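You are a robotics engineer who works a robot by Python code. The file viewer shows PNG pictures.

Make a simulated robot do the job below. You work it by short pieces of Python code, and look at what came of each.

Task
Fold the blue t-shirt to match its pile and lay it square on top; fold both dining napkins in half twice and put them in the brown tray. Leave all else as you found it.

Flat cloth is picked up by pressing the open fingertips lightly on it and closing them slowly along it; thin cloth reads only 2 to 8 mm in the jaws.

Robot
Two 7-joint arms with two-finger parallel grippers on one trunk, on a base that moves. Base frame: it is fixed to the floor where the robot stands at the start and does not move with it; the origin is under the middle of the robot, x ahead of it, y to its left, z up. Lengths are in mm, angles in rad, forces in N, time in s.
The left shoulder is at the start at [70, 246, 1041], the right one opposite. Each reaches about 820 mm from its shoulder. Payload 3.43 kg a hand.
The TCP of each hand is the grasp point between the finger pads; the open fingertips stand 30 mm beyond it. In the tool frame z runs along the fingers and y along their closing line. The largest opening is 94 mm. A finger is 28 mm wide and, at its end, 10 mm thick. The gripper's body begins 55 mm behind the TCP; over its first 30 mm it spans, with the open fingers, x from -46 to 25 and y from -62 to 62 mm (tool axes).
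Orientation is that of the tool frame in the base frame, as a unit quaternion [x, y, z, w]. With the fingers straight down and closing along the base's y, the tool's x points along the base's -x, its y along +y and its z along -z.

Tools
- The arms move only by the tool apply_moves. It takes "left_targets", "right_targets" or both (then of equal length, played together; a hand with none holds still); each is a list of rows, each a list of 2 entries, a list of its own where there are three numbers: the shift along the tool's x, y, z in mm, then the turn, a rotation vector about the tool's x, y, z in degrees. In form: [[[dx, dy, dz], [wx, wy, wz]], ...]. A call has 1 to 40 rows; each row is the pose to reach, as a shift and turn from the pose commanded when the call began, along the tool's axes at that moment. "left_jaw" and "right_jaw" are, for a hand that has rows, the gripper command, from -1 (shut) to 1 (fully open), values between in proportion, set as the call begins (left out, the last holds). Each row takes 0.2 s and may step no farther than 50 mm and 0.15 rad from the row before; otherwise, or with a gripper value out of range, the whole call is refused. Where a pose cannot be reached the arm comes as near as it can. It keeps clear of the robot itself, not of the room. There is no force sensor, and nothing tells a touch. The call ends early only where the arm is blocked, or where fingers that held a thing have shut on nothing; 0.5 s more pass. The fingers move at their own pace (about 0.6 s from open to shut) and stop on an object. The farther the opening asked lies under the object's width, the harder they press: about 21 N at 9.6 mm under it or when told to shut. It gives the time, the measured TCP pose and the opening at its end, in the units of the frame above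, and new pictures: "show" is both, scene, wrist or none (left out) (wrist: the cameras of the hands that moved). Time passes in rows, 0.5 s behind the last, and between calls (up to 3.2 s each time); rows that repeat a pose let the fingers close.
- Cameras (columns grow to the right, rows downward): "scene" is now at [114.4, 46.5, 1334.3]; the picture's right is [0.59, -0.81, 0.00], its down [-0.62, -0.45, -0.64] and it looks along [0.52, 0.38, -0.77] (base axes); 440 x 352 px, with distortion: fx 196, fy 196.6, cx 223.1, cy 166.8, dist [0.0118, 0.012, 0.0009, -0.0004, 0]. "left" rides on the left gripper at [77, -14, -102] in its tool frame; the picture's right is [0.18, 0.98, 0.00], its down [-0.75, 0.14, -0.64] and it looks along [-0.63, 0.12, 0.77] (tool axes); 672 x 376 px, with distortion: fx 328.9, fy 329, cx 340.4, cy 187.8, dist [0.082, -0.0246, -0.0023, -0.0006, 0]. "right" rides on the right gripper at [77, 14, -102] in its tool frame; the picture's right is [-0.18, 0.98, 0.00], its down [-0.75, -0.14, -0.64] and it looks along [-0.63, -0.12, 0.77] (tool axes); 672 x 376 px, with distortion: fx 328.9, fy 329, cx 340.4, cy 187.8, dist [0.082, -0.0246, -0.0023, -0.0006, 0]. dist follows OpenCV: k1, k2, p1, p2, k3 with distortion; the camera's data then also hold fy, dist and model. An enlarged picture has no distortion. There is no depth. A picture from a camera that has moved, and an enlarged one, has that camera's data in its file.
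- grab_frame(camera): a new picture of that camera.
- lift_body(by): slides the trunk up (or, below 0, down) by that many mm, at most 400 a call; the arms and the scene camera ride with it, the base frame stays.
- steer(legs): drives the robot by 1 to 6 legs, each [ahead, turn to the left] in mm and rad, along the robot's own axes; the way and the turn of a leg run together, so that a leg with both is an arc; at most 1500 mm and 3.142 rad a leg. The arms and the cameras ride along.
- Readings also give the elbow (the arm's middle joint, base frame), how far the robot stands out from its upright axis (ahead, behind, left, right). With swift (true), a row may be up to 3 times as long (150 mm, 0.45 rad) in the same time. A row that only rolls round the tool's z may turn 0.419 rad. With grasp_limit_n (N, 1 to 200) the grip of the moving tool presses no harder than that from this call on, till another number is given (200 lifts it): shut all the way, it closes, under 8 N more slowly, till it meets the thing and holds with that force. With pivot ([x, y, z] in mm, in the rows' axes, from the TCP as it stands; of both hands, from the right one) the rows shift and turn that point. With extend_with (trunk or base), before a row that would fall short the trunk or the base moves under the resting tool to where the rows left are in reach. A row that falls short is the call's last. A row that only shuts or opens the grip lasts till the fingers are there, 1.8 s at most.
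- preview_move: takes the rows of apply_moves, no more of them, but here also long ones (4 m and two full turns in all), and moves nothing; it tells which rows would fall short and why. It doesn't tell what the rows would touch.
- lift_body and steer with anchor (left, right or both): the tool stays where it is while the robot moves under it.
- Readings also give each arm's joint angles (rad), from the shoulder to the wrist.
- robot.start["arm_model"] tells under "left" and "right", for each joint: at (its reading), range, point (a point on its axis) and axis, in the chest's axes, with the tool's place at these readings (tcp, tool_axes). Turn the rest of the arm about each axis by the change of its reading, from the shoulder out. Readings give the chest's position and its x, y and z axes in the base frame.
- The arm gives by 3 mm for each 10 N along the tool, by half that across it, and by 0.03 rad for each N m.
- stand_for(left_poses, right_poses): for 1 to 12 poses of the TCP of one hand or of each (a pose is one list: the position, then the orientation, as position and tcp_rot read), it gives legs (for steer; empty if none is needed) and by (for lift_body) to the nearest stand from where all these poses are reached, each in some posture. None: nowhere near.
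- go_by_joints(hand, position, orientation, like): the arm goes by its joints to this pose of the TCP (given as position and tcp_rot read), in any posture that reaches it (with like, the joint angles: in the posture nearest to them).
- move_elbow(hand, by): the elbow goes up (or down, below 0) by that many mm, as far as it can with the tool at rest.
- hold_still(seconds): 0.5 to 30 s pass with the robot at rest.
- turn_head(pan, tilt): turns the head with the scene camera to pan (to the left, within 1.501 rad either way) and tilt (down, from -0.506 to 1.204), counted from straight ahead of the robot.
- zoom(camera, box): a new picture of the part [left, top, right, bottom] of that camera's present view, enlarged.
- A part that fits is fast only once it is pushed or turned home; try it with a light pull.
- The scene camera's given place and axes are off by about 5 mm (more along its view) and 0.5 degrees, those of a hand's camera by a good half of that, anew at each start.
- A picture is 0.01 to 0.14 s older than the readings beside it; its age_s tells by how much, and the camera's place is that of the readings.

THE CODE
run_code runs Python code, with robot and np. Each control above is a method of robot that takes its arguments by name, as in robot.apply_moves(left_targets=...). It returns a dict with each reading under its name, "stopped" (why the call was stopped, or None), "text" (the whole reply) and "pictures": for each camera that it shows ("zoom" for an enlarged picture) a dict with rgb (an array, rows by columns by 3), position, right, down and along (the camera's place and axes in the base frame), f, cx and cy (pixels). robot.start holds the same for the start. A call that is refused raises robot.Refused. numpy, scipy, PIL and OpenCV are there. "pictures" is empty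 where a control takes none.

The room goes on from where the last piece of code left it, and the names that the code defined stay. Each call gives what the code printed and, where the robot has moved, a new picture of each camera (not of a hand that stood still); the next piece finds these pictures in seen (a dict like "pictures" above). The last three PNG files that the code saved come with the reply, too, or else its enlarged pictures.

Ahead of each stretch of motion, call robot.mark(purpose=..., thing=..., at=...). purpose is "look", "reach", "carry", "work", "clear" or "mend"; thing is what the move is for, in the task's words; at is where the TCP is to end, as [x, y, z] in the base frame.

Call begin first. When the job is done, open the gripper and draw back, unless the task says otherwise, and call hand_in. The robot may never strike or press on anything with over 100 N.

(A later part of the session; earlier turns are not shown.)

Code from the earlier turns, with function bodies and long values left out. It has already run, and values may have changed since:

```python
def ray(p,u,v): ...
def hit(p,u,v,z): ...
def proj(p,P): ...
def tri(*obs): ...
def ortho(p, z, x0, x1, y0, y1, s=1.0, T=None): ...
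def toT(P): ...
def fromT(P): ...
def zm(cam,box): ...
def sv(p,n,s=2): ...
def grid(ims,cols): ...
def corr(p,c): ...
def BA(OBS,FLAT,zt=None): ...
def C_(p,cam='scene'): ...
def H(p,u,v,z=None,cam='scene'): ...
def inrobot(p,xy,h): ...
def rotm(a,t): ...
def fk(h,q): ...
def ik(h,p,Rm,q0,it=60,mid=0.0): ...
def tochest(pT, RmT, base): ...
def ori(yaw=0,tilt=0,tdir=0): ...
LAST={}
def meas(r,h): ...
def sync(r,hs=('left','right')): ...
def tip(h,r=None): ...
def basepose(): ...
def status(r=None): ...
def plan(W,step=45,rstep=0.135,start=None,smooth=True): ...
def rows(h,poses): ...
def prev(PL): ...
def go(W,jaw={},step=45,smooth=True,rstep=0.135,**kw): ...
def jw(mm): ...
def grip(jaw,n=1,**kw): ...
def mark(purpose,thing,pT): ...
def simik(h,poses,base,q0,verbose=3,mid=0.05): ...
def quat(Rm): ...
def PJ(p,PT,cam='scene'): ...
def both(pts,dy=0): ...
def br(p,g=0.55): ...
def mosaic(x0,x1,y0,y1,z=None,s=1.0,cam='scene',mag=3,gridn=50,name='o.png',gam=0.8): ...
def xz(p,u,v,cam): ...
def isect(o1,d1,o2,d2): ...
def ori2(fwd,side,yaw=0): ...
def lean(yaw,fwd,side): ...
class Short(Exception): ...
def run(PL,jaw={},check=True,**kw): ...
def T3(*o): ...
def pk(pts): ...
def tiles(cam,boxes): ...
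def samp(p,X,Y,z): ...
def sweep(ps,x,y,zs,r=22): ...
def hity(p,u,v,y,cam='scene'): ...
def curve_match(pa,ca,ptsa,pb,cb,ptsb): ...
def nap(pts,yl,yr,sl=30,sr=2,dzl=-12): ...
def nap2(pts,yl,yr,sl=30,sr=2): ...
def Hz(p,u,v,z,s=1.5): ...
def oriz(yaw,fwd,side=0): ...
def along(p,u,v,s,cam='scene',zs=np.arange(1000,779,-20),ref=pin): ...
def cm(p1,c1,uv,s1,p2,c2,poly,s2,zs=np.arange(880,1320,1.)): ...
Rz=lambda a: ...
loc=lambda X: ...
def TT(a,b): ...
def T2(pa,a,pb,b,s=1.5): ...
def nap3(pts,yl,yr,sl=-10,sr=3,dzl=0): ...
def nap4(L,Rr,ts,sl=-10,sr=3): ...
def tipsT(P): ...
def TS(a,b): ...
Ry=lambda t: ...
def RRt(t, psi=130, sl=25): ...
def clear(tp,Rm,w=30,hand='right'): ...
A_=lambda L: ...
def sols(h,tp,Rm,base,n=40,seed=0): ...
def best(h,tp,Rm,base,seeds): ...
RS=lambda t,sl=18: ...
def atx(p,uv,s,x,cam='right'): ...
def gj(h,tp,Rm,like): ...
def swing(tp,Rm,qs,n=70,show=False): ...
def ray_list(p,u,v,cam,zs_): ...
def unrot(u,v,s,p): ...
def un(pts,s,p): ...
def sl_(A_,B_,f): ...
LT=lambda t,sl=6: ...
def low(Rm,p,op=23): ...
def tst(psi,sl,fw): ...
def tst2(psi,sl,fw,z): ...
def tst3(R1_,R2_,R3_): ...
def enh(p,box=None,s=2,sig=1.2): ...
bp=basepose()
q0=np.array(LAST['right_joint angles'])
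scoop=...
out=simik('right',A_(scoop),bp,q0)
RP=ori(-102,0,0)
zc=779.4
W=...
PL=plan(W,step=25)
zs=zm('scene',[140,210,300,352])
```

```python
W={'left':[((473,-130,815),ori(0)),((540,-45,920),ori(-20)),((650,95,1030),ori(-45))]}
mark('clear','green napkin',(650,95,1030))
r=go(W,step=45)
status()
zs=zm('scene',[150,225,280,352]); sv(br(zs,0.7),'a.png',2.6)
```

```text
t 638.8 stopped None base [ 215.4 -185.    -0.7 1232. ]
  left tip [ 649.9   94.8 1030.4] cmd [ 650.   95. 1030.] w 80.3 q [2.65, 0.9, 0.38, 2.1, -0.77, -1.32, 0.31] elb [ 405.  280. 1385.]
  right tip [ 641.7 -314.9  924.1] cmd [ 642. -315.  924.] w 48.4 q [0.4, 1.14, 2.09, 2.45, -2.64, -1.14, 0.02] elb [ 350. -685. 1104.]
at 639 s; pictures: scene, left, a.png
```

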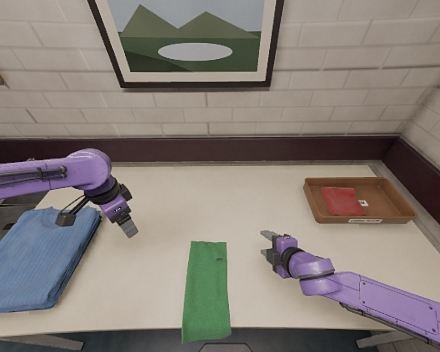

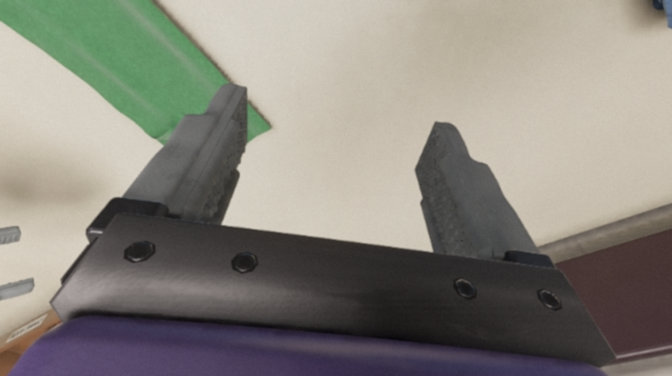

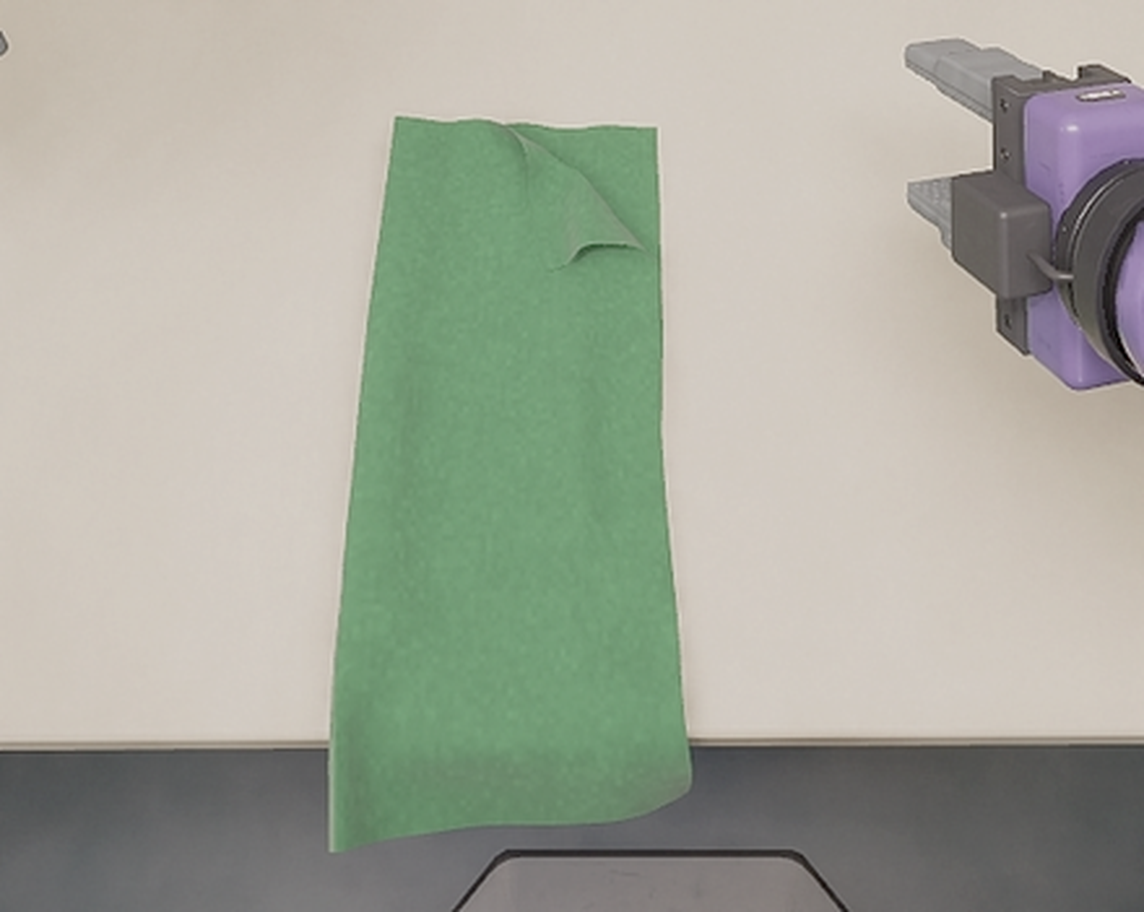

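```python
for n,uv,z in [('farL',(396,117),786),('farR',(657,128),783),('edgeL',(330,740),786),('edgeR',(688,738),784),('endL',(331,852),782),('endM',(510,825),770),('endM',(510,825),758),('endR',(690,788),755),('tab',(200,742),780.5),('tab',(900,737),780.5)]:
    print(n,Hz(zs,*uv,z,2.6))
W={'right':[((600,-250,910),RS(48)),((520,-178,875),RS(56)),((425,-157,846),RS(63)),((400,-150,800),RS(70)),((403,-147,766),RS(76))]}
PL=plan(W,step=40); print(prev(PL)['text'])
for a in PL['right']:
    tp=a[0]+30*a[1][:,2]; P=clear(tp,a[1],48)
    over=P[P[:,0]>440]
    print(np.round(tp), 'min z over table',round(over[:,2].min()) if len(over) else None,'max x low', round(P[P[:,2]<795][:,0].max()) if (P[:,2]<795).any() else None)
```

```text
farL [713. -57. 786.]
farR [ 706. -197.  783.]
edgeL [449. -58. 786.]
edgeR [ 449. -204.  784.]
endL [415. -63. 782.]
endM [ 424. -132.  770.]
endM [ 425. -131.  758.]
endR [ 436. -205.  755.]
tab [450.  -4. 780.]
tab [ 448. -291.  780.]
10 rows: right hand would fall short: row 10 (row 10: the arm would meet the robot's body; short by 20.0 mm and 0.052 rad; no clear posture reaches the last pose from here; it does with the base -100.0 mm ahead and 0.0 to the left; it does with the tool turned by [-0.192, 0.052, -0.175] rad about the base axes; with extend_with the robot looks for a place from which the rows are in reach)
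right hand would fall short: row 10 (row 10: the arm would meet the robot's body; short by 20.0 mm and 0.052 rad; no clear posture reaches the last pose from here; it does with the base -100.0 mm ahead and 0.0 to the left; it does with the tool turned by [-0.192, 0.052, -0.175] rad about the base axes; with extend_with the robot looks for a place from which the rows are in reach)
[ 623. -281.  918.] min z over table 890 max x low None
[ 600. -250.  910.] min z over table 882 max x low None
[ 576. -222.  900.] min z over table 871 max x low None
[ 550. -196.  887.] min z over table 858 max x low None
[ 519. -178.  875.] min z over table 844 max x low None
[ 483. -168.  865.] min z over table 834 max x low None
[ 446. -161.  856.] min z over table 884 max x low None
[ 415. -155.  836.] min z over table None max x low None
[ 400. -150.  802.] min z over table None max x low 392
[ 403. -147.  766.] min z over table None max x low 399
at 639 s; pictures: scene
```

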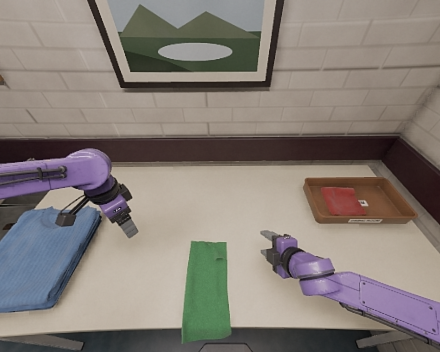

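```python
mark('reach','green napkin',(520,-180,878))
r=go({'right':[((600,-250,910),RS(48)),((548,-180,878),RS(55))]},step=40); status()
r=robot.steer(legs=[[-28,0]]); sync(r); status()
W={'right':[((425,-157,846),RS(63)),((400,-150,800),RS(70)),((403,-147,766),RS(76))]}
PL=plan(W,step=40); print(prev(PL)['text'])
for a in PL['right']:
    tp=a[0]+30*a[1][:,2]; P=clear(tp,a[1],48)
    over=P[P[:,0]>412]
    print(np.round(tp), 'min z over cloth',round(over[:,2].min()) if len(over) else None)
```

```text
t 640.8 stopped None base [ 215.2 -185.2   -0.7 1231.2]
  left tip [ 649.7   94.9 1030.3] cmd [ 650.   95. 1030.] w 80.3 q [2.65, 0.9, 0.38, 2.1, -0.77, -1.33, 0.32] elb [ 404.  279. 1384.]
  right tip [ 547.8 -179.8  877.5] cmd [ 548. -180.  878.] w 48.4 q [1.05, 0.48, 1.02, 2.3, -2.85, -1.87, 1.02] elb [ 507. -545. 1084.]
t 642.4 stopped None base [ 190.  -184.6   -0.7 1231.2]
  left tip [ 624.3   95.5 1029.4] cmd [ 624.3   95.5 1029.4] w 80.3 q [2.65, 0.9, 0.38, 2.1, -0.77, -1.33, 0.32] elb [ 376.  279. 1384.]
  right tip [ 522.3 -179.4  877.1] cmd [ 522.3 -179.4  877.1] w 48.4 q [1.05, 0.48, 1.02, 2.3, -2.85, -1.87, 1.02] elb [ 480. -545. 1084.]
6 rows: every row is in reach
every row is in reach
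[ 490. -172.  874.] min z over cloth 843
[ 459. -165.  865.] min z over cloth 834
[ 431. -158.  850.] min z over cloth 818
[ 409. -153.  827.] min z over cloth 857
[ 400. -150.  797.] min z over cloth 828
[ 403. -147.  766.] min z over cloth 798
at 642 s; pictures: scene, right, left
```

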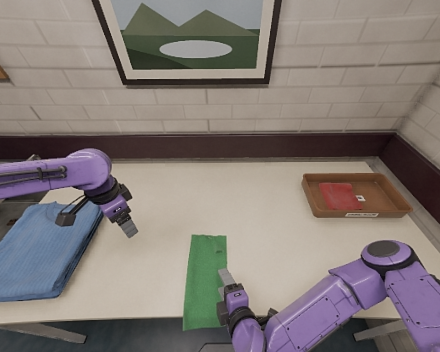

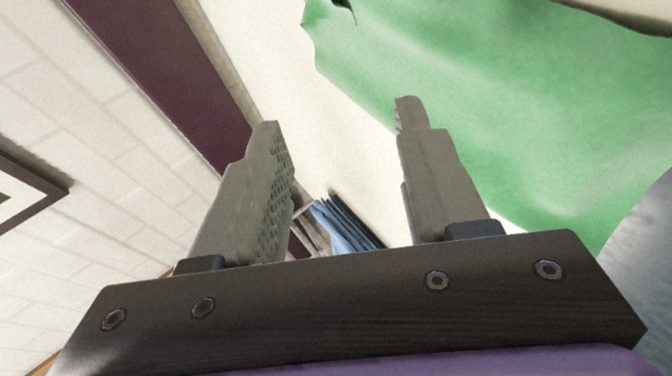

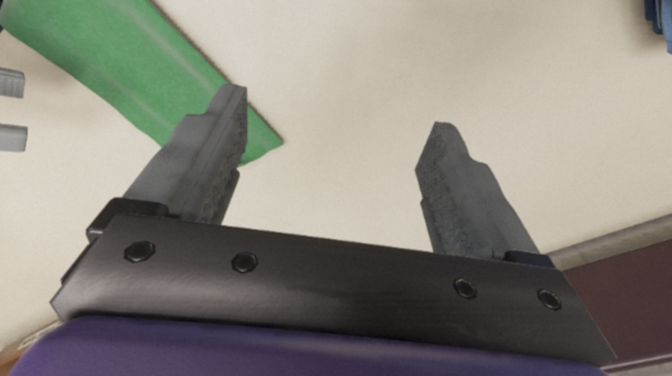

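```python
mark('reach','green napkin',(403,-147,766))
r=go(W,step=40); status()
pr=robot.grab_frame(camera='right')['pictures']['right']
sv(np.rot90(br(pr,0.7),1).copy(),'a.png',1.6)
zs=zm('scene',[170,290,250,352]); sv(br(zs,0.7),'b.png',2.2)
```

```text
t 644.3 stopped None base [ 188.  -184.7   -0.7 1231.1]
  left tip [ 622.6   95.4 1030.2] cmd [ 624.3   95.5 1029.4] w 80.3 q [2.65, 0.9, 0.38, 2.1, -0.77, -1.33, 0.32] elb [ 376.  279. 1384.]
  right tip [ 401.7 -147.4  766.4] cmd [ 403. -147.  766.] w 48.4 q [0.64, -0.01, 0.62, 1.64, -2.87, -2.49, 1.65] elb [ 409. -414.  985.]
at 644 s; pictures: scene, right, a.png, b.png
```

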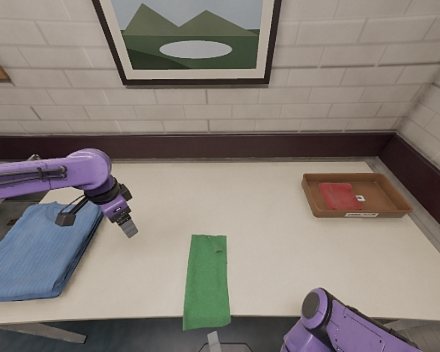

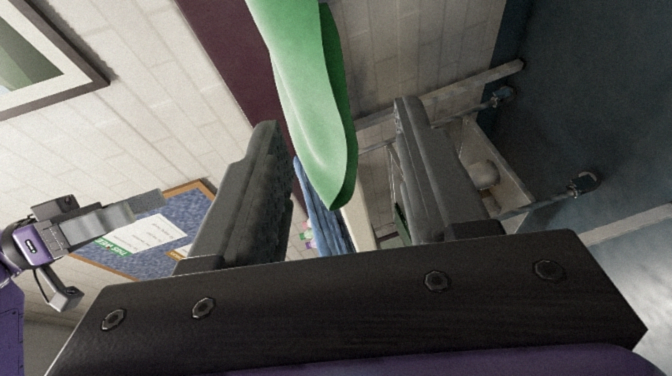

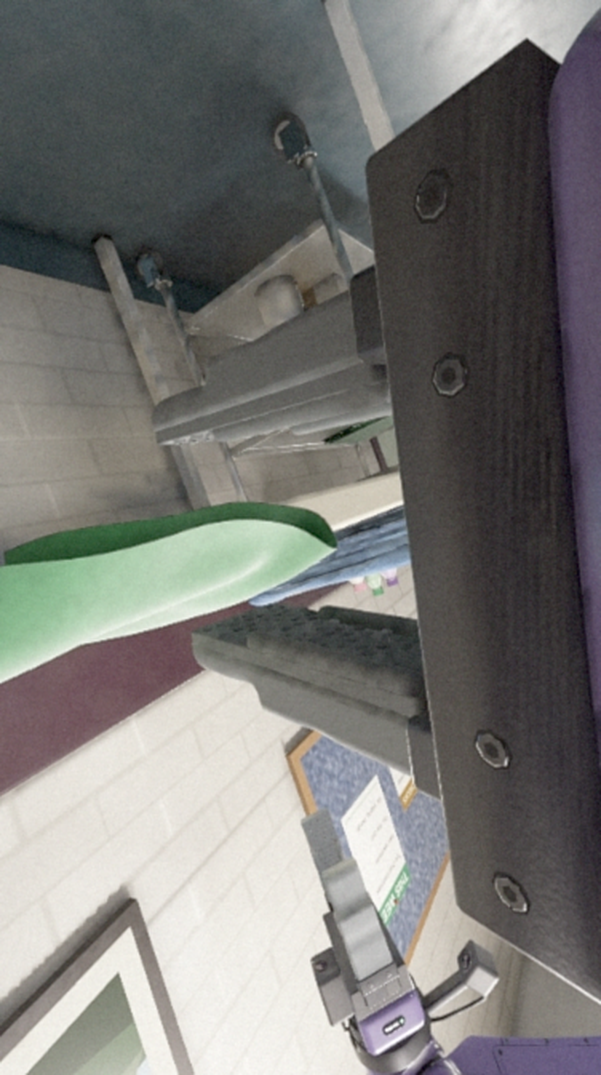

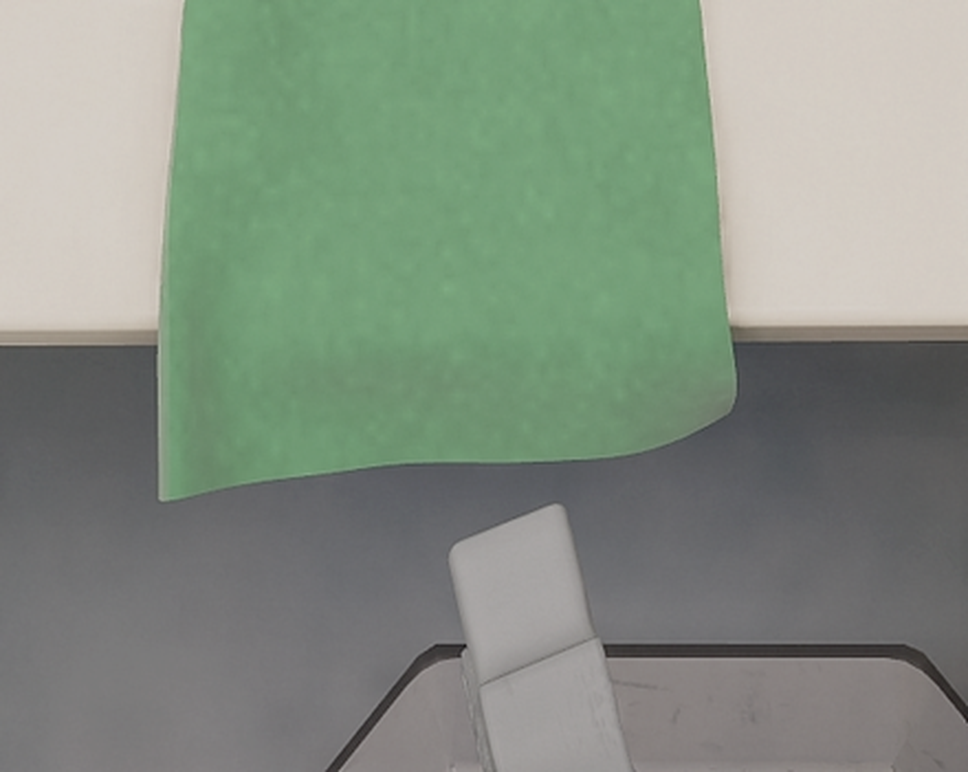

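```python
zr=zm('right',[240,0,420,220]); sv(br(zr,0.7),'a.png',2.2)
def atY(p,u,v,y,cam):
    c=C_(p,cam); a=H(p,u,v,700,cam); b=H(p,u,v,760,cam); return np.round(a+(b-a)*(y-a[1])/(b[1]-a[1]))
top=[(318,2),(322,40),(330,85),(342,125),(347,160),(343,190),(335,209)]
bot=[(328,5),(338,40),(346,85),(353,125),(357,160),(354,190),(337,209)]
for nm,L in [('top',top),('bot',bot)]:
    for uv in L: print(nm,uv,atY(pr,*uv,-131,'right'))
for uv in [(165,498),(260,480),(400,463),(510,461),(600,458),(680,440)]:
    print(uv,cm(zs,'scene',uv,2.2,pr,'right',top,1,zs=np.arange(740,795,.5)))
```

```text
top (318, 2) [ 539. -131.  744.]
top (322, 40) [ 497. -131.  753.]
top (330, 85) [ 455. -131.  759.]
top (342, 125) [ 422. -131.  762.]
top (347, 160) [ 399. -131.  767.]
top (343, 190) [ 383. -131.  774.]
top (335, 209) [ 375. -131.  780.]
bot (328, 5) [ 531. -131.  738.]
bot (338, 40) [ 491. -131.  743.]
bot (346, 85) [ 450. -131.  751.]
bot (353, 125) [ 420. -131.  757.]
bot (357, 160) [ 397. -131.  762.]
bot (354, 190) [ 381. -131.  769.]
bot (337, 209) [ 375. -131.  780.]
(165, 498) (np.float64(0.3123000782428997), array([416., -63., 781.]), array([336., 206.]))
(260, 480) (np.float64(0.1173620922039266), array([421., -85., 770.]), array([345., 179.]))
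(400, 463) (np.float64(0.5154715281073728), array([ 425., -119.,  763.]), array([344., 137.]))
(510, 461) (np.float64(0.348398236287949), array([ 425., -147.,  762.]), array([335., 100.]))
(600, 458) (np.float64(0.8238639629634286), array([ 425., -170.,  762.]), array([325.,  59.]))
(680, 440) (np.float64(0.4515817127871053), array([ 429., -190.,  759.]), array([318.,   5.]))
at 644 s; pictures: a.png
```

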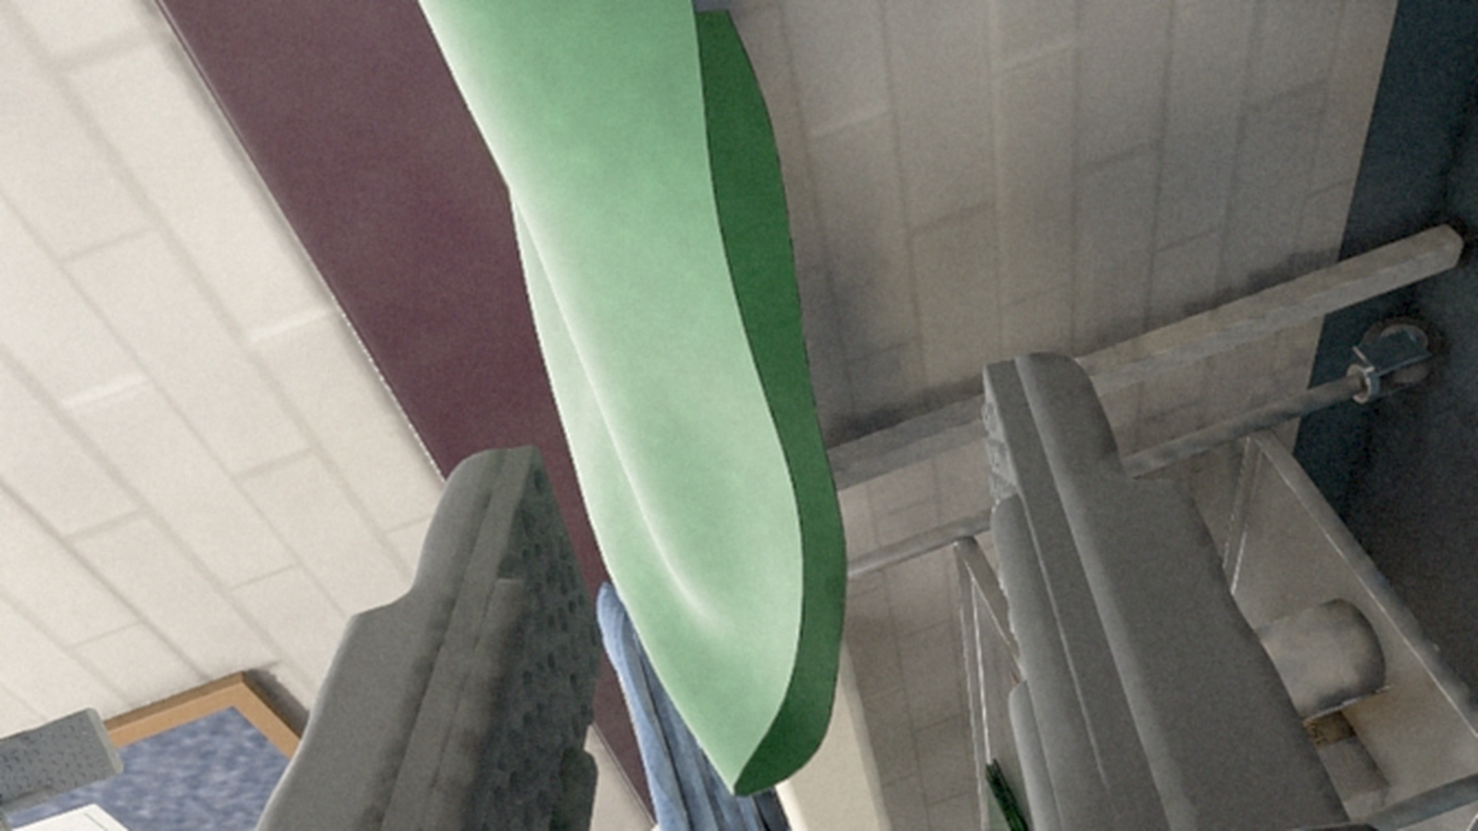

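```python
y0=-126
W={'right':[((420,-138,768),RS(76)),((456,y0,768),RS(76)),((456,y0,776.5),RS(76)),((445,y0,779),RS(76)),((438,y0,790),RS(76)),((435,y0,797),RS(76))]}
mark('reach','green napkin',(433,y0,790))
r=go(W,step=25,smooth=False); status()
zr=zm('right',[240,20,440,240]); sv(br(zr,0.7),'a.png',2.2)
zs=zm('scene',[170,290,250,352]); sv(br(zs,0.7),'b.png',2.2)
```

```text
t 645.7 stopped None base [ 188.2 -184.5   -0.7 1231.2]
  left tip [ 622.7   95.4 1030.2] cmd [ 624.3   95.5 1029.4] w 80.3 q [2.65, 0.9, 0.38, 2.1, -0.77, -1.33, 0.32] elb [ 376.  279. 1384.]
  right tip [ 434.4 -126.2  797.2] cmd [ 435. -126.  797.] w 48.4 q [0.82, -0.11, 0.61, 1.73, -2.61, -2.56, 1.74] elb [ 449. -385. 1019.]
at 646 s; pictures: scene, right, a.png, b.png
```

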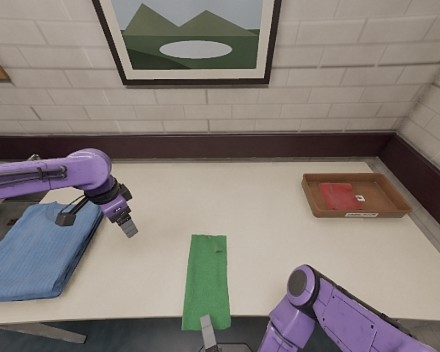

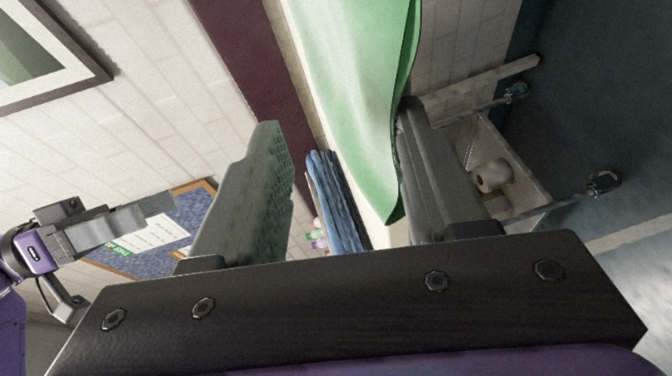

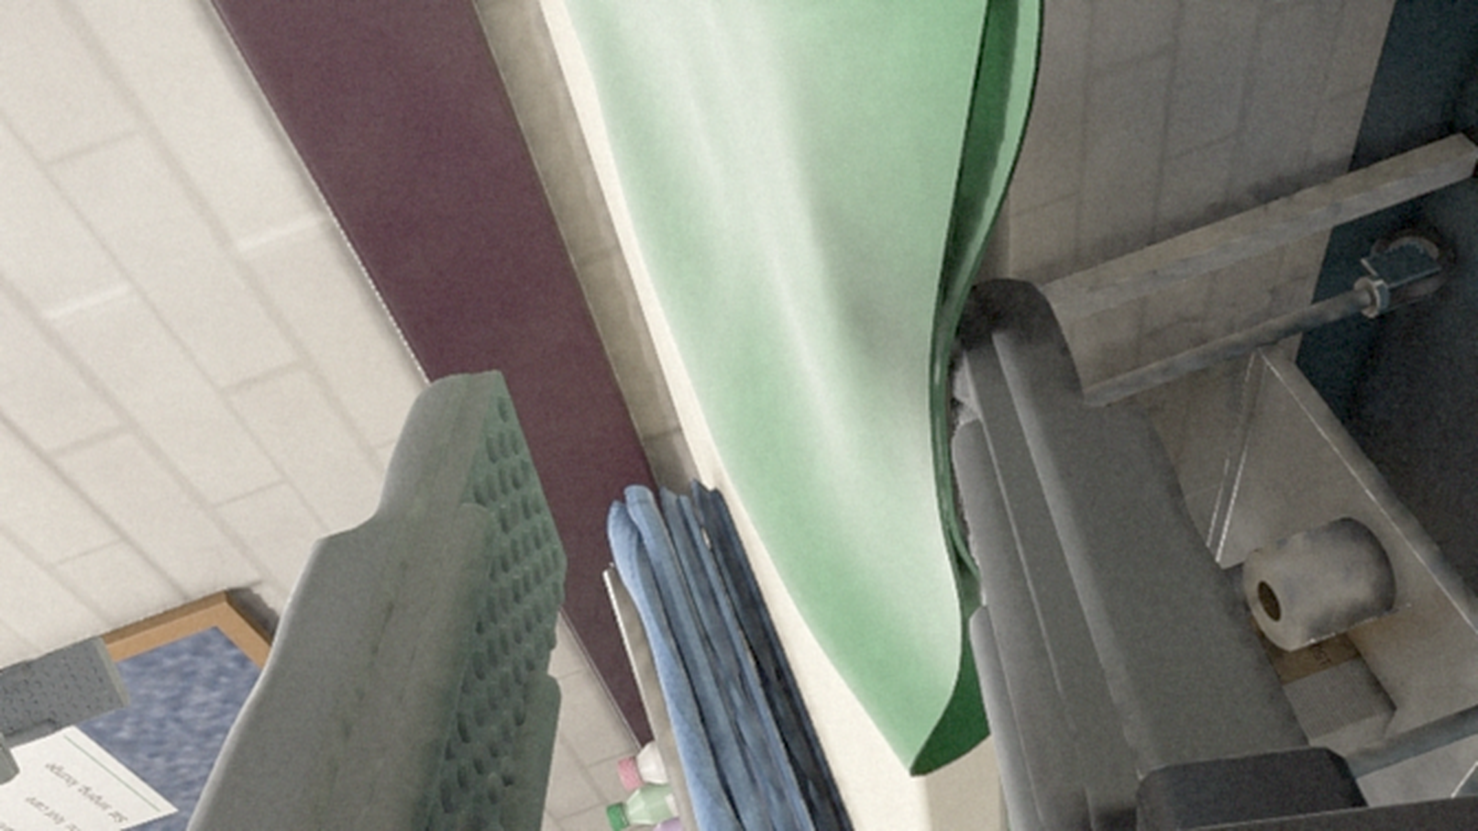

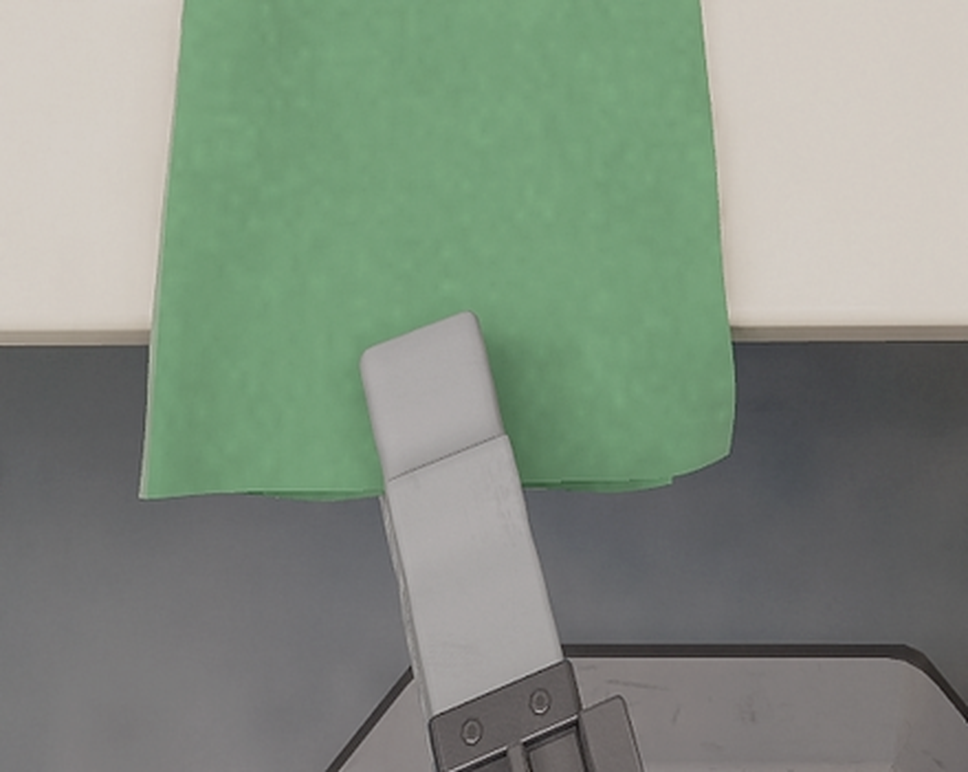

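```python
r=go({'right':[((434,y0,790),RS(76))]},jaw={'right':-1},step=3); 
r=grip({'right':-1}); status()
zr=zm('right',[240,20,440,240]); sv(br(zr,0.7),'a.png',2.2)
zs=zm('scene',[170,290,250,352]); sv(br(zs,0.7),'b.png',2.2)
```

```text
t 646.9 stopped None base [ 188.1 -184.6   -0.7 1231.3]
  left tip [ 622.7   95.4 1030.2] cmd [ 624.3   95.5 1029.4] w 80.3 q [2.65, 0.9, 0.38, 2.1, -0.77, -1.33, 0.32] elb [ 376.  279. 1384.]
  right tip [ 432.5 -125.8  790.3] cmd [ 434. -126.  790.] w 2.2 q [0.81, -0.12, 0.6, 1.7, -2.62, -2.55, 1.75] elb [ 445. -382. 1017.]
at 647 s; pictures: scene, right, a.png, b.png
```

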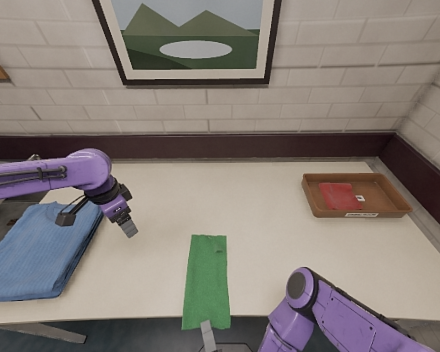

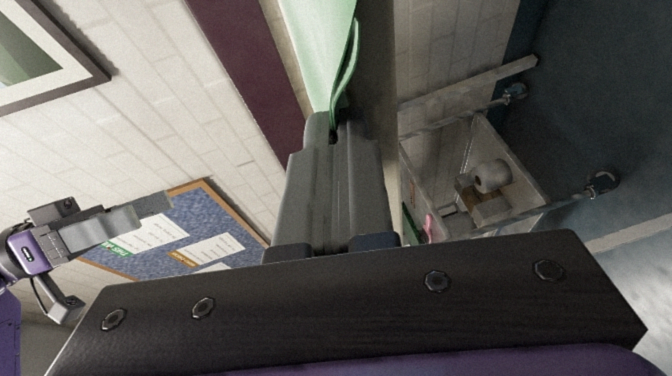

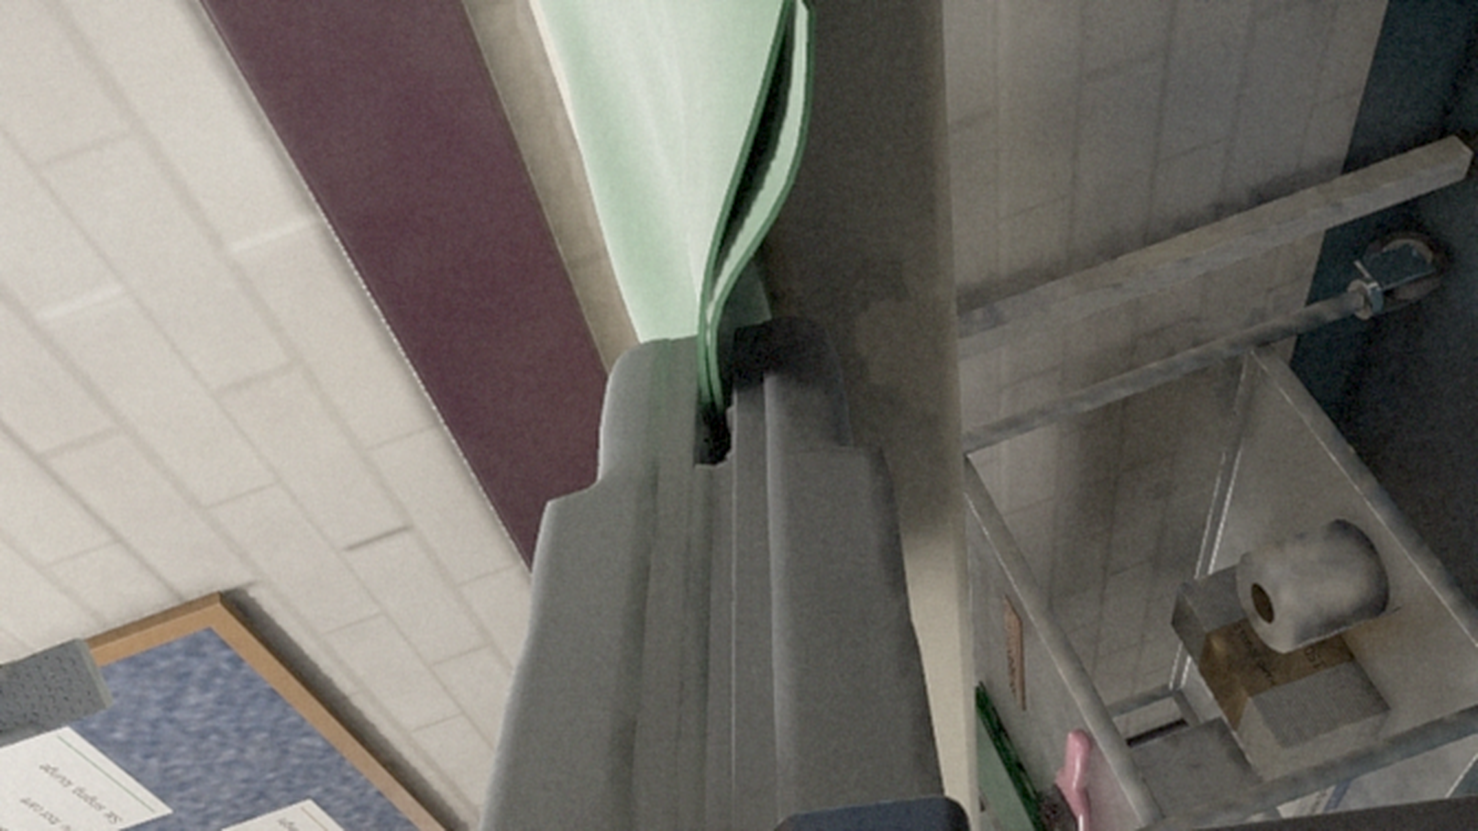

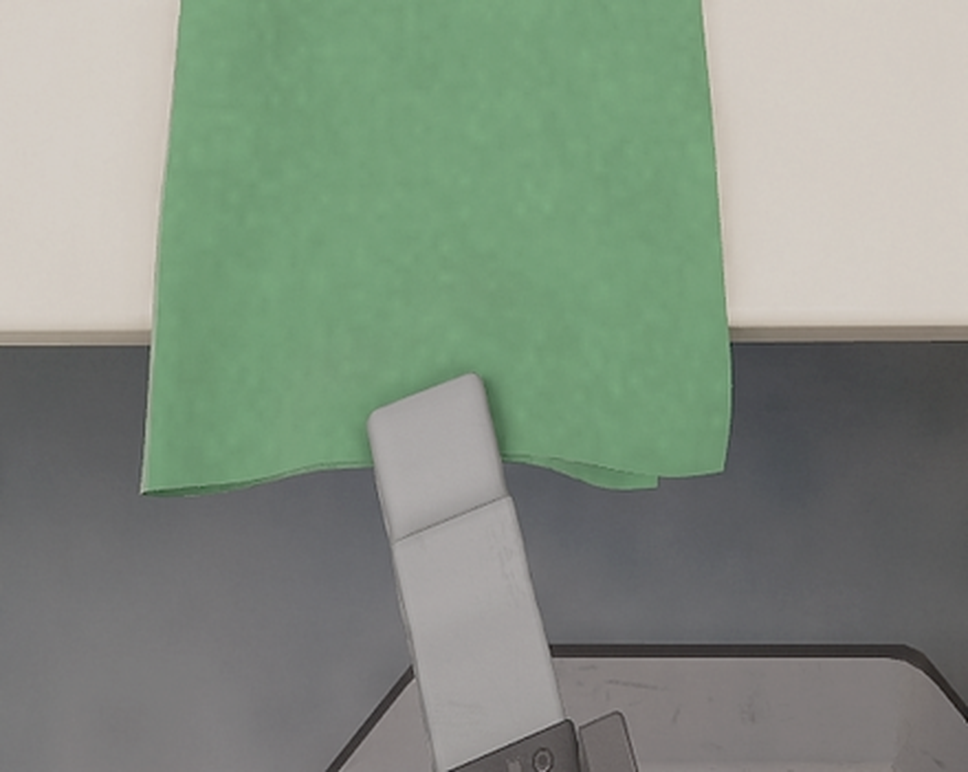

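```python
W={'right':[((440,y0,820),RS(68)),((480,y0-3,872),RS(55)),((545,y0-5,895),RS(50)),((615,-139,970),RS(32)),((675,-162,1070),RS(10)),((690,-212,1150),RS(0,20))]}
mark('carry','green napkin',(690,-212,1150))
r=go(W,step=32); status()
robot.hold_still(seconds=1.5)
ps=robot.grab_frame(camera='scene')['pictures']['scene']
zs=zm('scene',[170,140,290,270]); sv(br(zs,0.7),'a.png',2.6)
pl=robot.grab_frame(camera='left')['pictures']['left']; sv(br(pl,0.8),'b.png',1.5)
```

```text
t 650.9 stopped None base [ 188.  -184.5   -0.7 1230.8]
  left tip [ 622.6   95.4 1030.3] cmd [ 624.3   95.5 1029.4] w 80.3 q [2.65, 0.9, 0.38, 2.1, -0.76, -1.33, 0.32] elb [ 376.  279. 1384.]
  right tip [ 687.7 -212.  1151.6] cmd [ 690. -212. 1150.] w 2.2 q [2.01, 0.55, 1.38, 1.62, -0.56, -1.55, -0.1] elb [ 493. -560. 1338.]
at 653 s; pictures: scene, right, a.png, b.png
```

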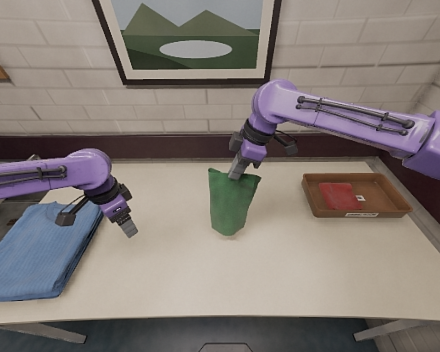

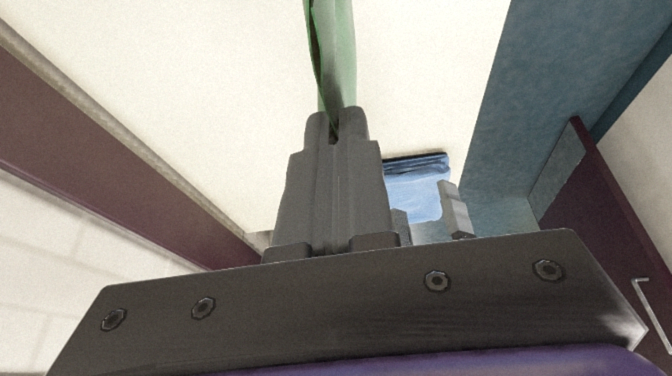

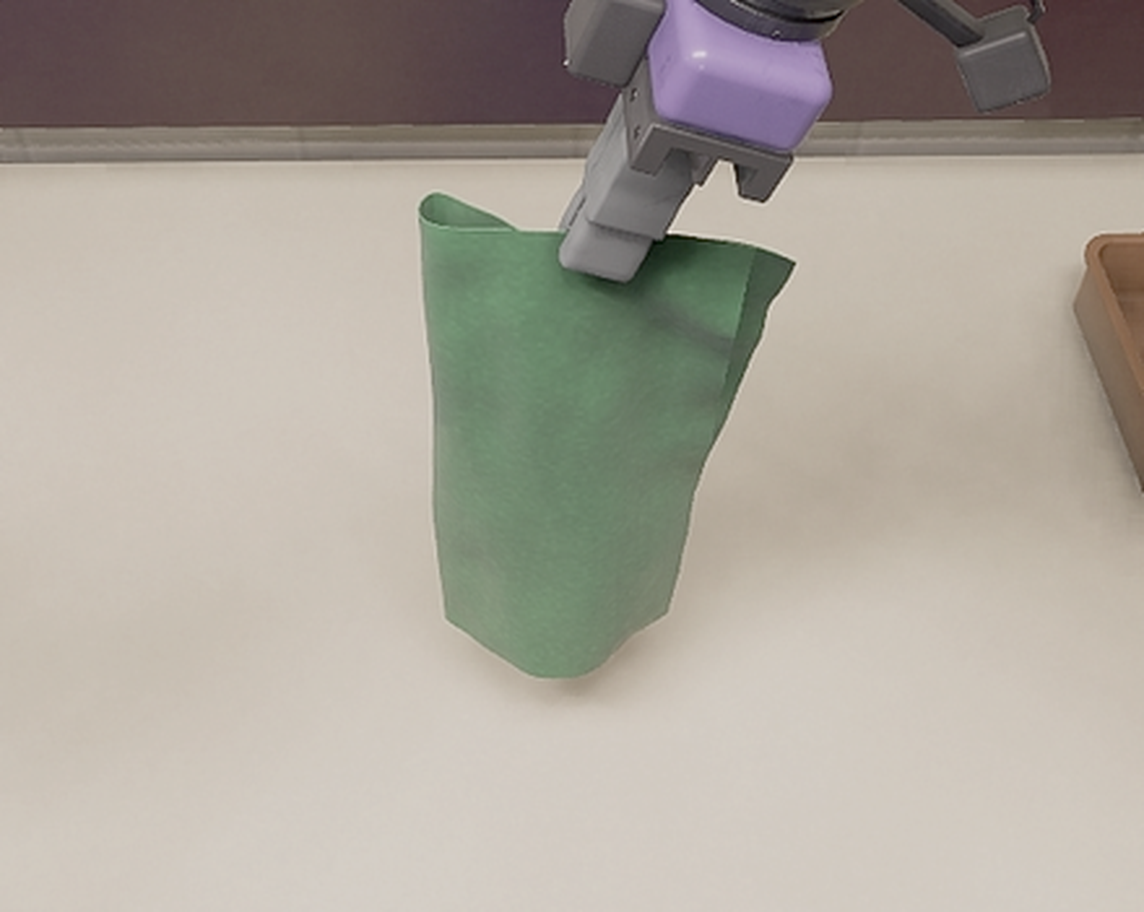

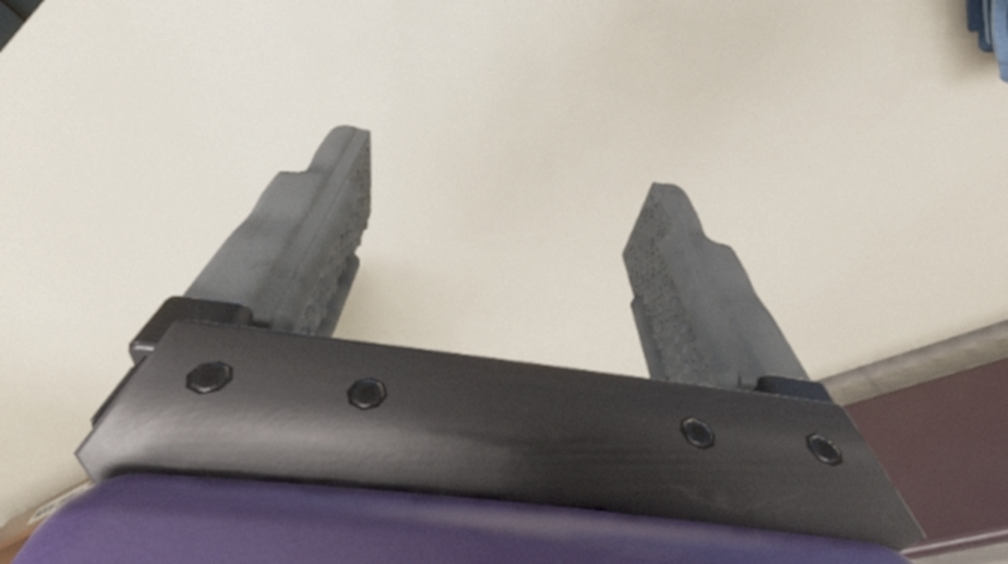

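```python
zs=zm('scene',[330,300,440,352]); sv(br(zs,0.7),'a.png',2.2)
for uv in [(355,334),(365,339),(412,343)]:
    print(uv,[np.round(H(ps,*uv,z)) for z in (0,40)])
print('base',[np.round(H(ps,*uv,250)) for uv in [(208,344),(247,344),(200,351),(256,351)]])
print(np.round(oriz(0,20),2), np.round(oriz(0,20,14),2))
ye=-950
lay=lambda ye:[((902,ye+8,1150),oriz(0,20)),((902,ye+8,1064),oriz(0,20)),((902,ye+83,1005),oriz(0,20)),((902,ye+183,912),oriz(0,20)),((902,ye+147,893),oriz(0,20,4)),((902,ye+87,852),oriz(0,20,8)),((902,ye+39,822),oriz(0,20,12)),((902,ye+22,806),oriz(0,20,14)),((902,ye+10,850),oriz(0,20,10))]
q0=np.array(LAST['right_joint angles'])
for bp in [(435,-255,0,1231),(435,-255,0,1170),(420,-260,0,1170),(400,-260,0,1150)]:
    print(bp); simik('right',A_([((900,-400,1150),oriz(60,10)),((902,-700,1150),oriz(20,18))]+lay(ye)),bp,q0,verbose=3)
```

```text
(355, 334) [array([ 495., -957.,    0.]), array([ 490., -937.,   40.])]
(365, 339) [array([  475., -1002.,     0.]), array([ 471., -981.,   40.])]
(412, 343) [array([  466., -1254.,     0.]), array([  462., -1226.,    40.])]
base [array([ 431., -105.,  250.]), array([ 429., -294.,  250.]), array([408., -69., 250.]), array([ 405., -334.,  250.])]
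[[-0.9  0.   0.3]
 [ 0.   1.   0. ]
 [-0.3  0.  -0.9]] [[-0.9  0.   0.3]
 [ 0.1  1.   0.2]
 [-0.3  0.2 -0.9]]
(435, -255, 0, 1231)
right 0 [ 900. -400. 1150.] q [2.22, 0.83, 1.15, 1.95, -0.68, -1.57, 0.43] err 0.0 0.0 elb [ 248. -443.  119.]
right 3 [ 902. -942. 1064.] q [2.18, 1.56, 0.98, 1.18, -1.0, -1.51, 0.04] err 0.0 0.0 elb [ 103. -536.    3.]
right 6 [ 902. -803.  893.] q [1.92, 1.55, 0.76, 1.57, -1.24, -0.89, 0.21] err 0.0 0.0 elb [ 102. -535.  -11.]
right 9 [ 902. -928.  806.] q [1.0, 0.93, 1.0, 0.19, 0.26, -1.29, -0.72] err 1.0 0.0 elb [ 224. -464. -117.]
right 10 [ 902. -940.  850.] q [1.5, -0.38, 2.55, 0.05, 2.65, -2.84, 2.98] err 731.1 2.62 elb [ 333. -123.    6.]
(435, -255, 0, 1170)
right 0 [ 900. -400. 1150.] q [2.31, 0.8, 1.2, 1.87, -0.51, -1.72, 0.46] err 0.0 0.0 elb [ 241. -436.  140.]
right 3 [ 902. -942. 1064.] q [2.25, 1.53, 1.08, 1.15, -0.97, -1.72, 0.14] err 0.0 0.0 elb [ 109. -534.   14.]
right 6 [ 902. -803.  893.] q [2.01, 1.65, 0.89, 1.65, -1.24, -1.15, 0.31] err 0.0 0.0 elb [  77. -537.  -17.]
right 9 [ 902. -928.  806.] q [1.47, 1.21, 0.8, 0.71, -0.05, -1.12, -0.63] err 0.0 0.0 elb [ 190. -509.  -33.]
right 10 [ 902. -940.  850.] q [1.75, 1.31, 0.7, 0.85, -0.31, -1.1, -0.5] err 0.0 0.0 elb [ 166. -521.   -6.]
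(420, -260, 0, 1170)
right 0 [ 900. -400. 1150.] q [2.29, 0.76, 1.2, 1.8, -0.51, -1.72, 0.43] err 0.0 0.0 elb [ 249. -426.  142.]
right 3 [ 902. -942. 1064.] q [2.23, 1.47, 1.06, 1.11, -0.94, -1.68, 0.13] err 0.0 0.0 elb [ 121. -532.   21.]
right 6 [ 902. -803.  893.] q [1.99, 1.59, 0.88, 1.61, -1.22, -1.12, 0.32] err 0.0 0.0 elb [  94. -536.  -10.]
right 9 [ 902. -928.  806.] q [1.41, 1.16, 0.87, 0.64, -0.06, -1.15, -0.6] err 0.0 0.0 elb [ 201. -503.  -40.]
right 10 [ 902. -940.  850.] q [1.67, 1.26, 0.77, 0.8, -0.3, -1.12, -0.49] err 0.0 0.0 elb [ 179. -516.  -10.]
(400, -260, 0, 1150)
right 0 [ 900. -400. 1150.] q [2.29, 0.7, 1.2, 1.69, -0.46, -1.77, 0.4] err 0.0 0.0 elb [ 256. -413.  149.]
right 3 [ 902. -942. 1064.] q [2.22, 1.37, 1.05, 0.99, -0.88, -1.69, 0.11] err 0.0 0.0 elb [ 145. -525.   38.]
right 6 [ 902. -803.  893.] q [2.0, 1.52, 0.91, 1.56, -1.17, -1.15, 0.33] err 0.0 0.0 elb [ 111. -534.   -1.]
right 9 [ 902. -928.  806.] q [1.4, 1.11, 0.94, 0.55, -0.09, -1.23, -0.53] err 0.0 0.0 elb [ 214. -496.  -42.]
right 10 [ 902. -940.  850.] q [1.64, 1.21, 0.84, 0.72, -0.3, -1.19, -0.44] err 0.0 0.0 elb [ 194. -509.  -10.]
at 653 s; pictures: a.png
```

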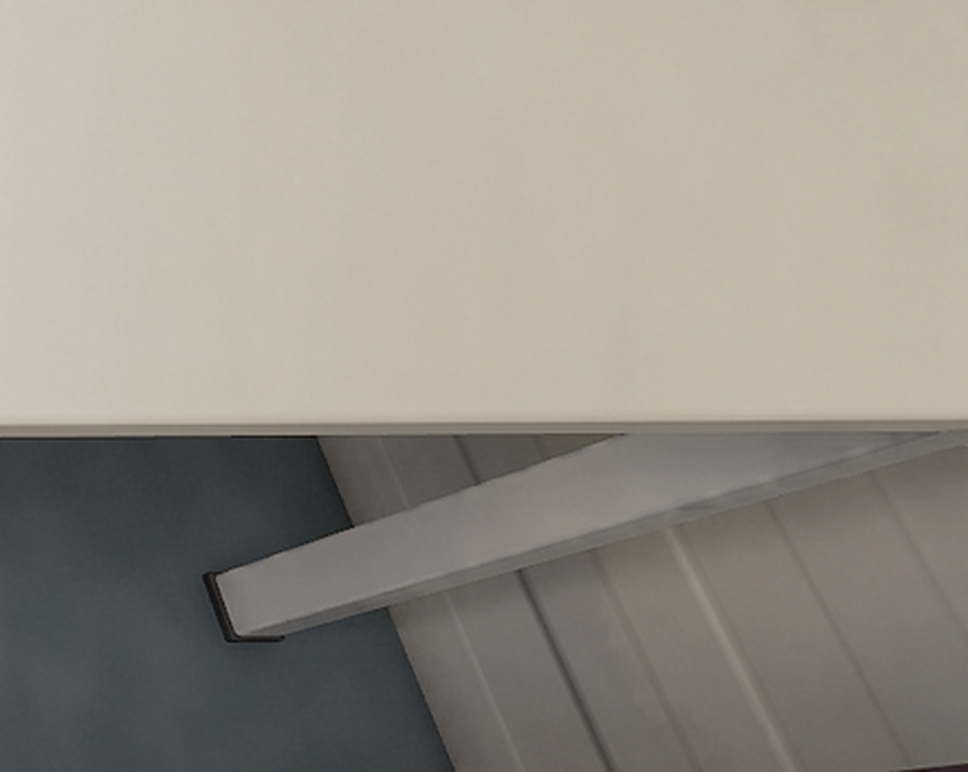

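```python
print([Hz(zs,u,v,0,2.2) for u,v in [(320,440),(385,600),(453,768)]])
zs4=zm('scene',[290,110,440,240]); sv(br(zs4,0.7),'a.png',2.6)
```

```text
[array([  564., -1053.,     0.]), array([  481., -1052.,     0.]), array([  402., -1050.,     0.])]
at 653 s; pictures: a.png
```

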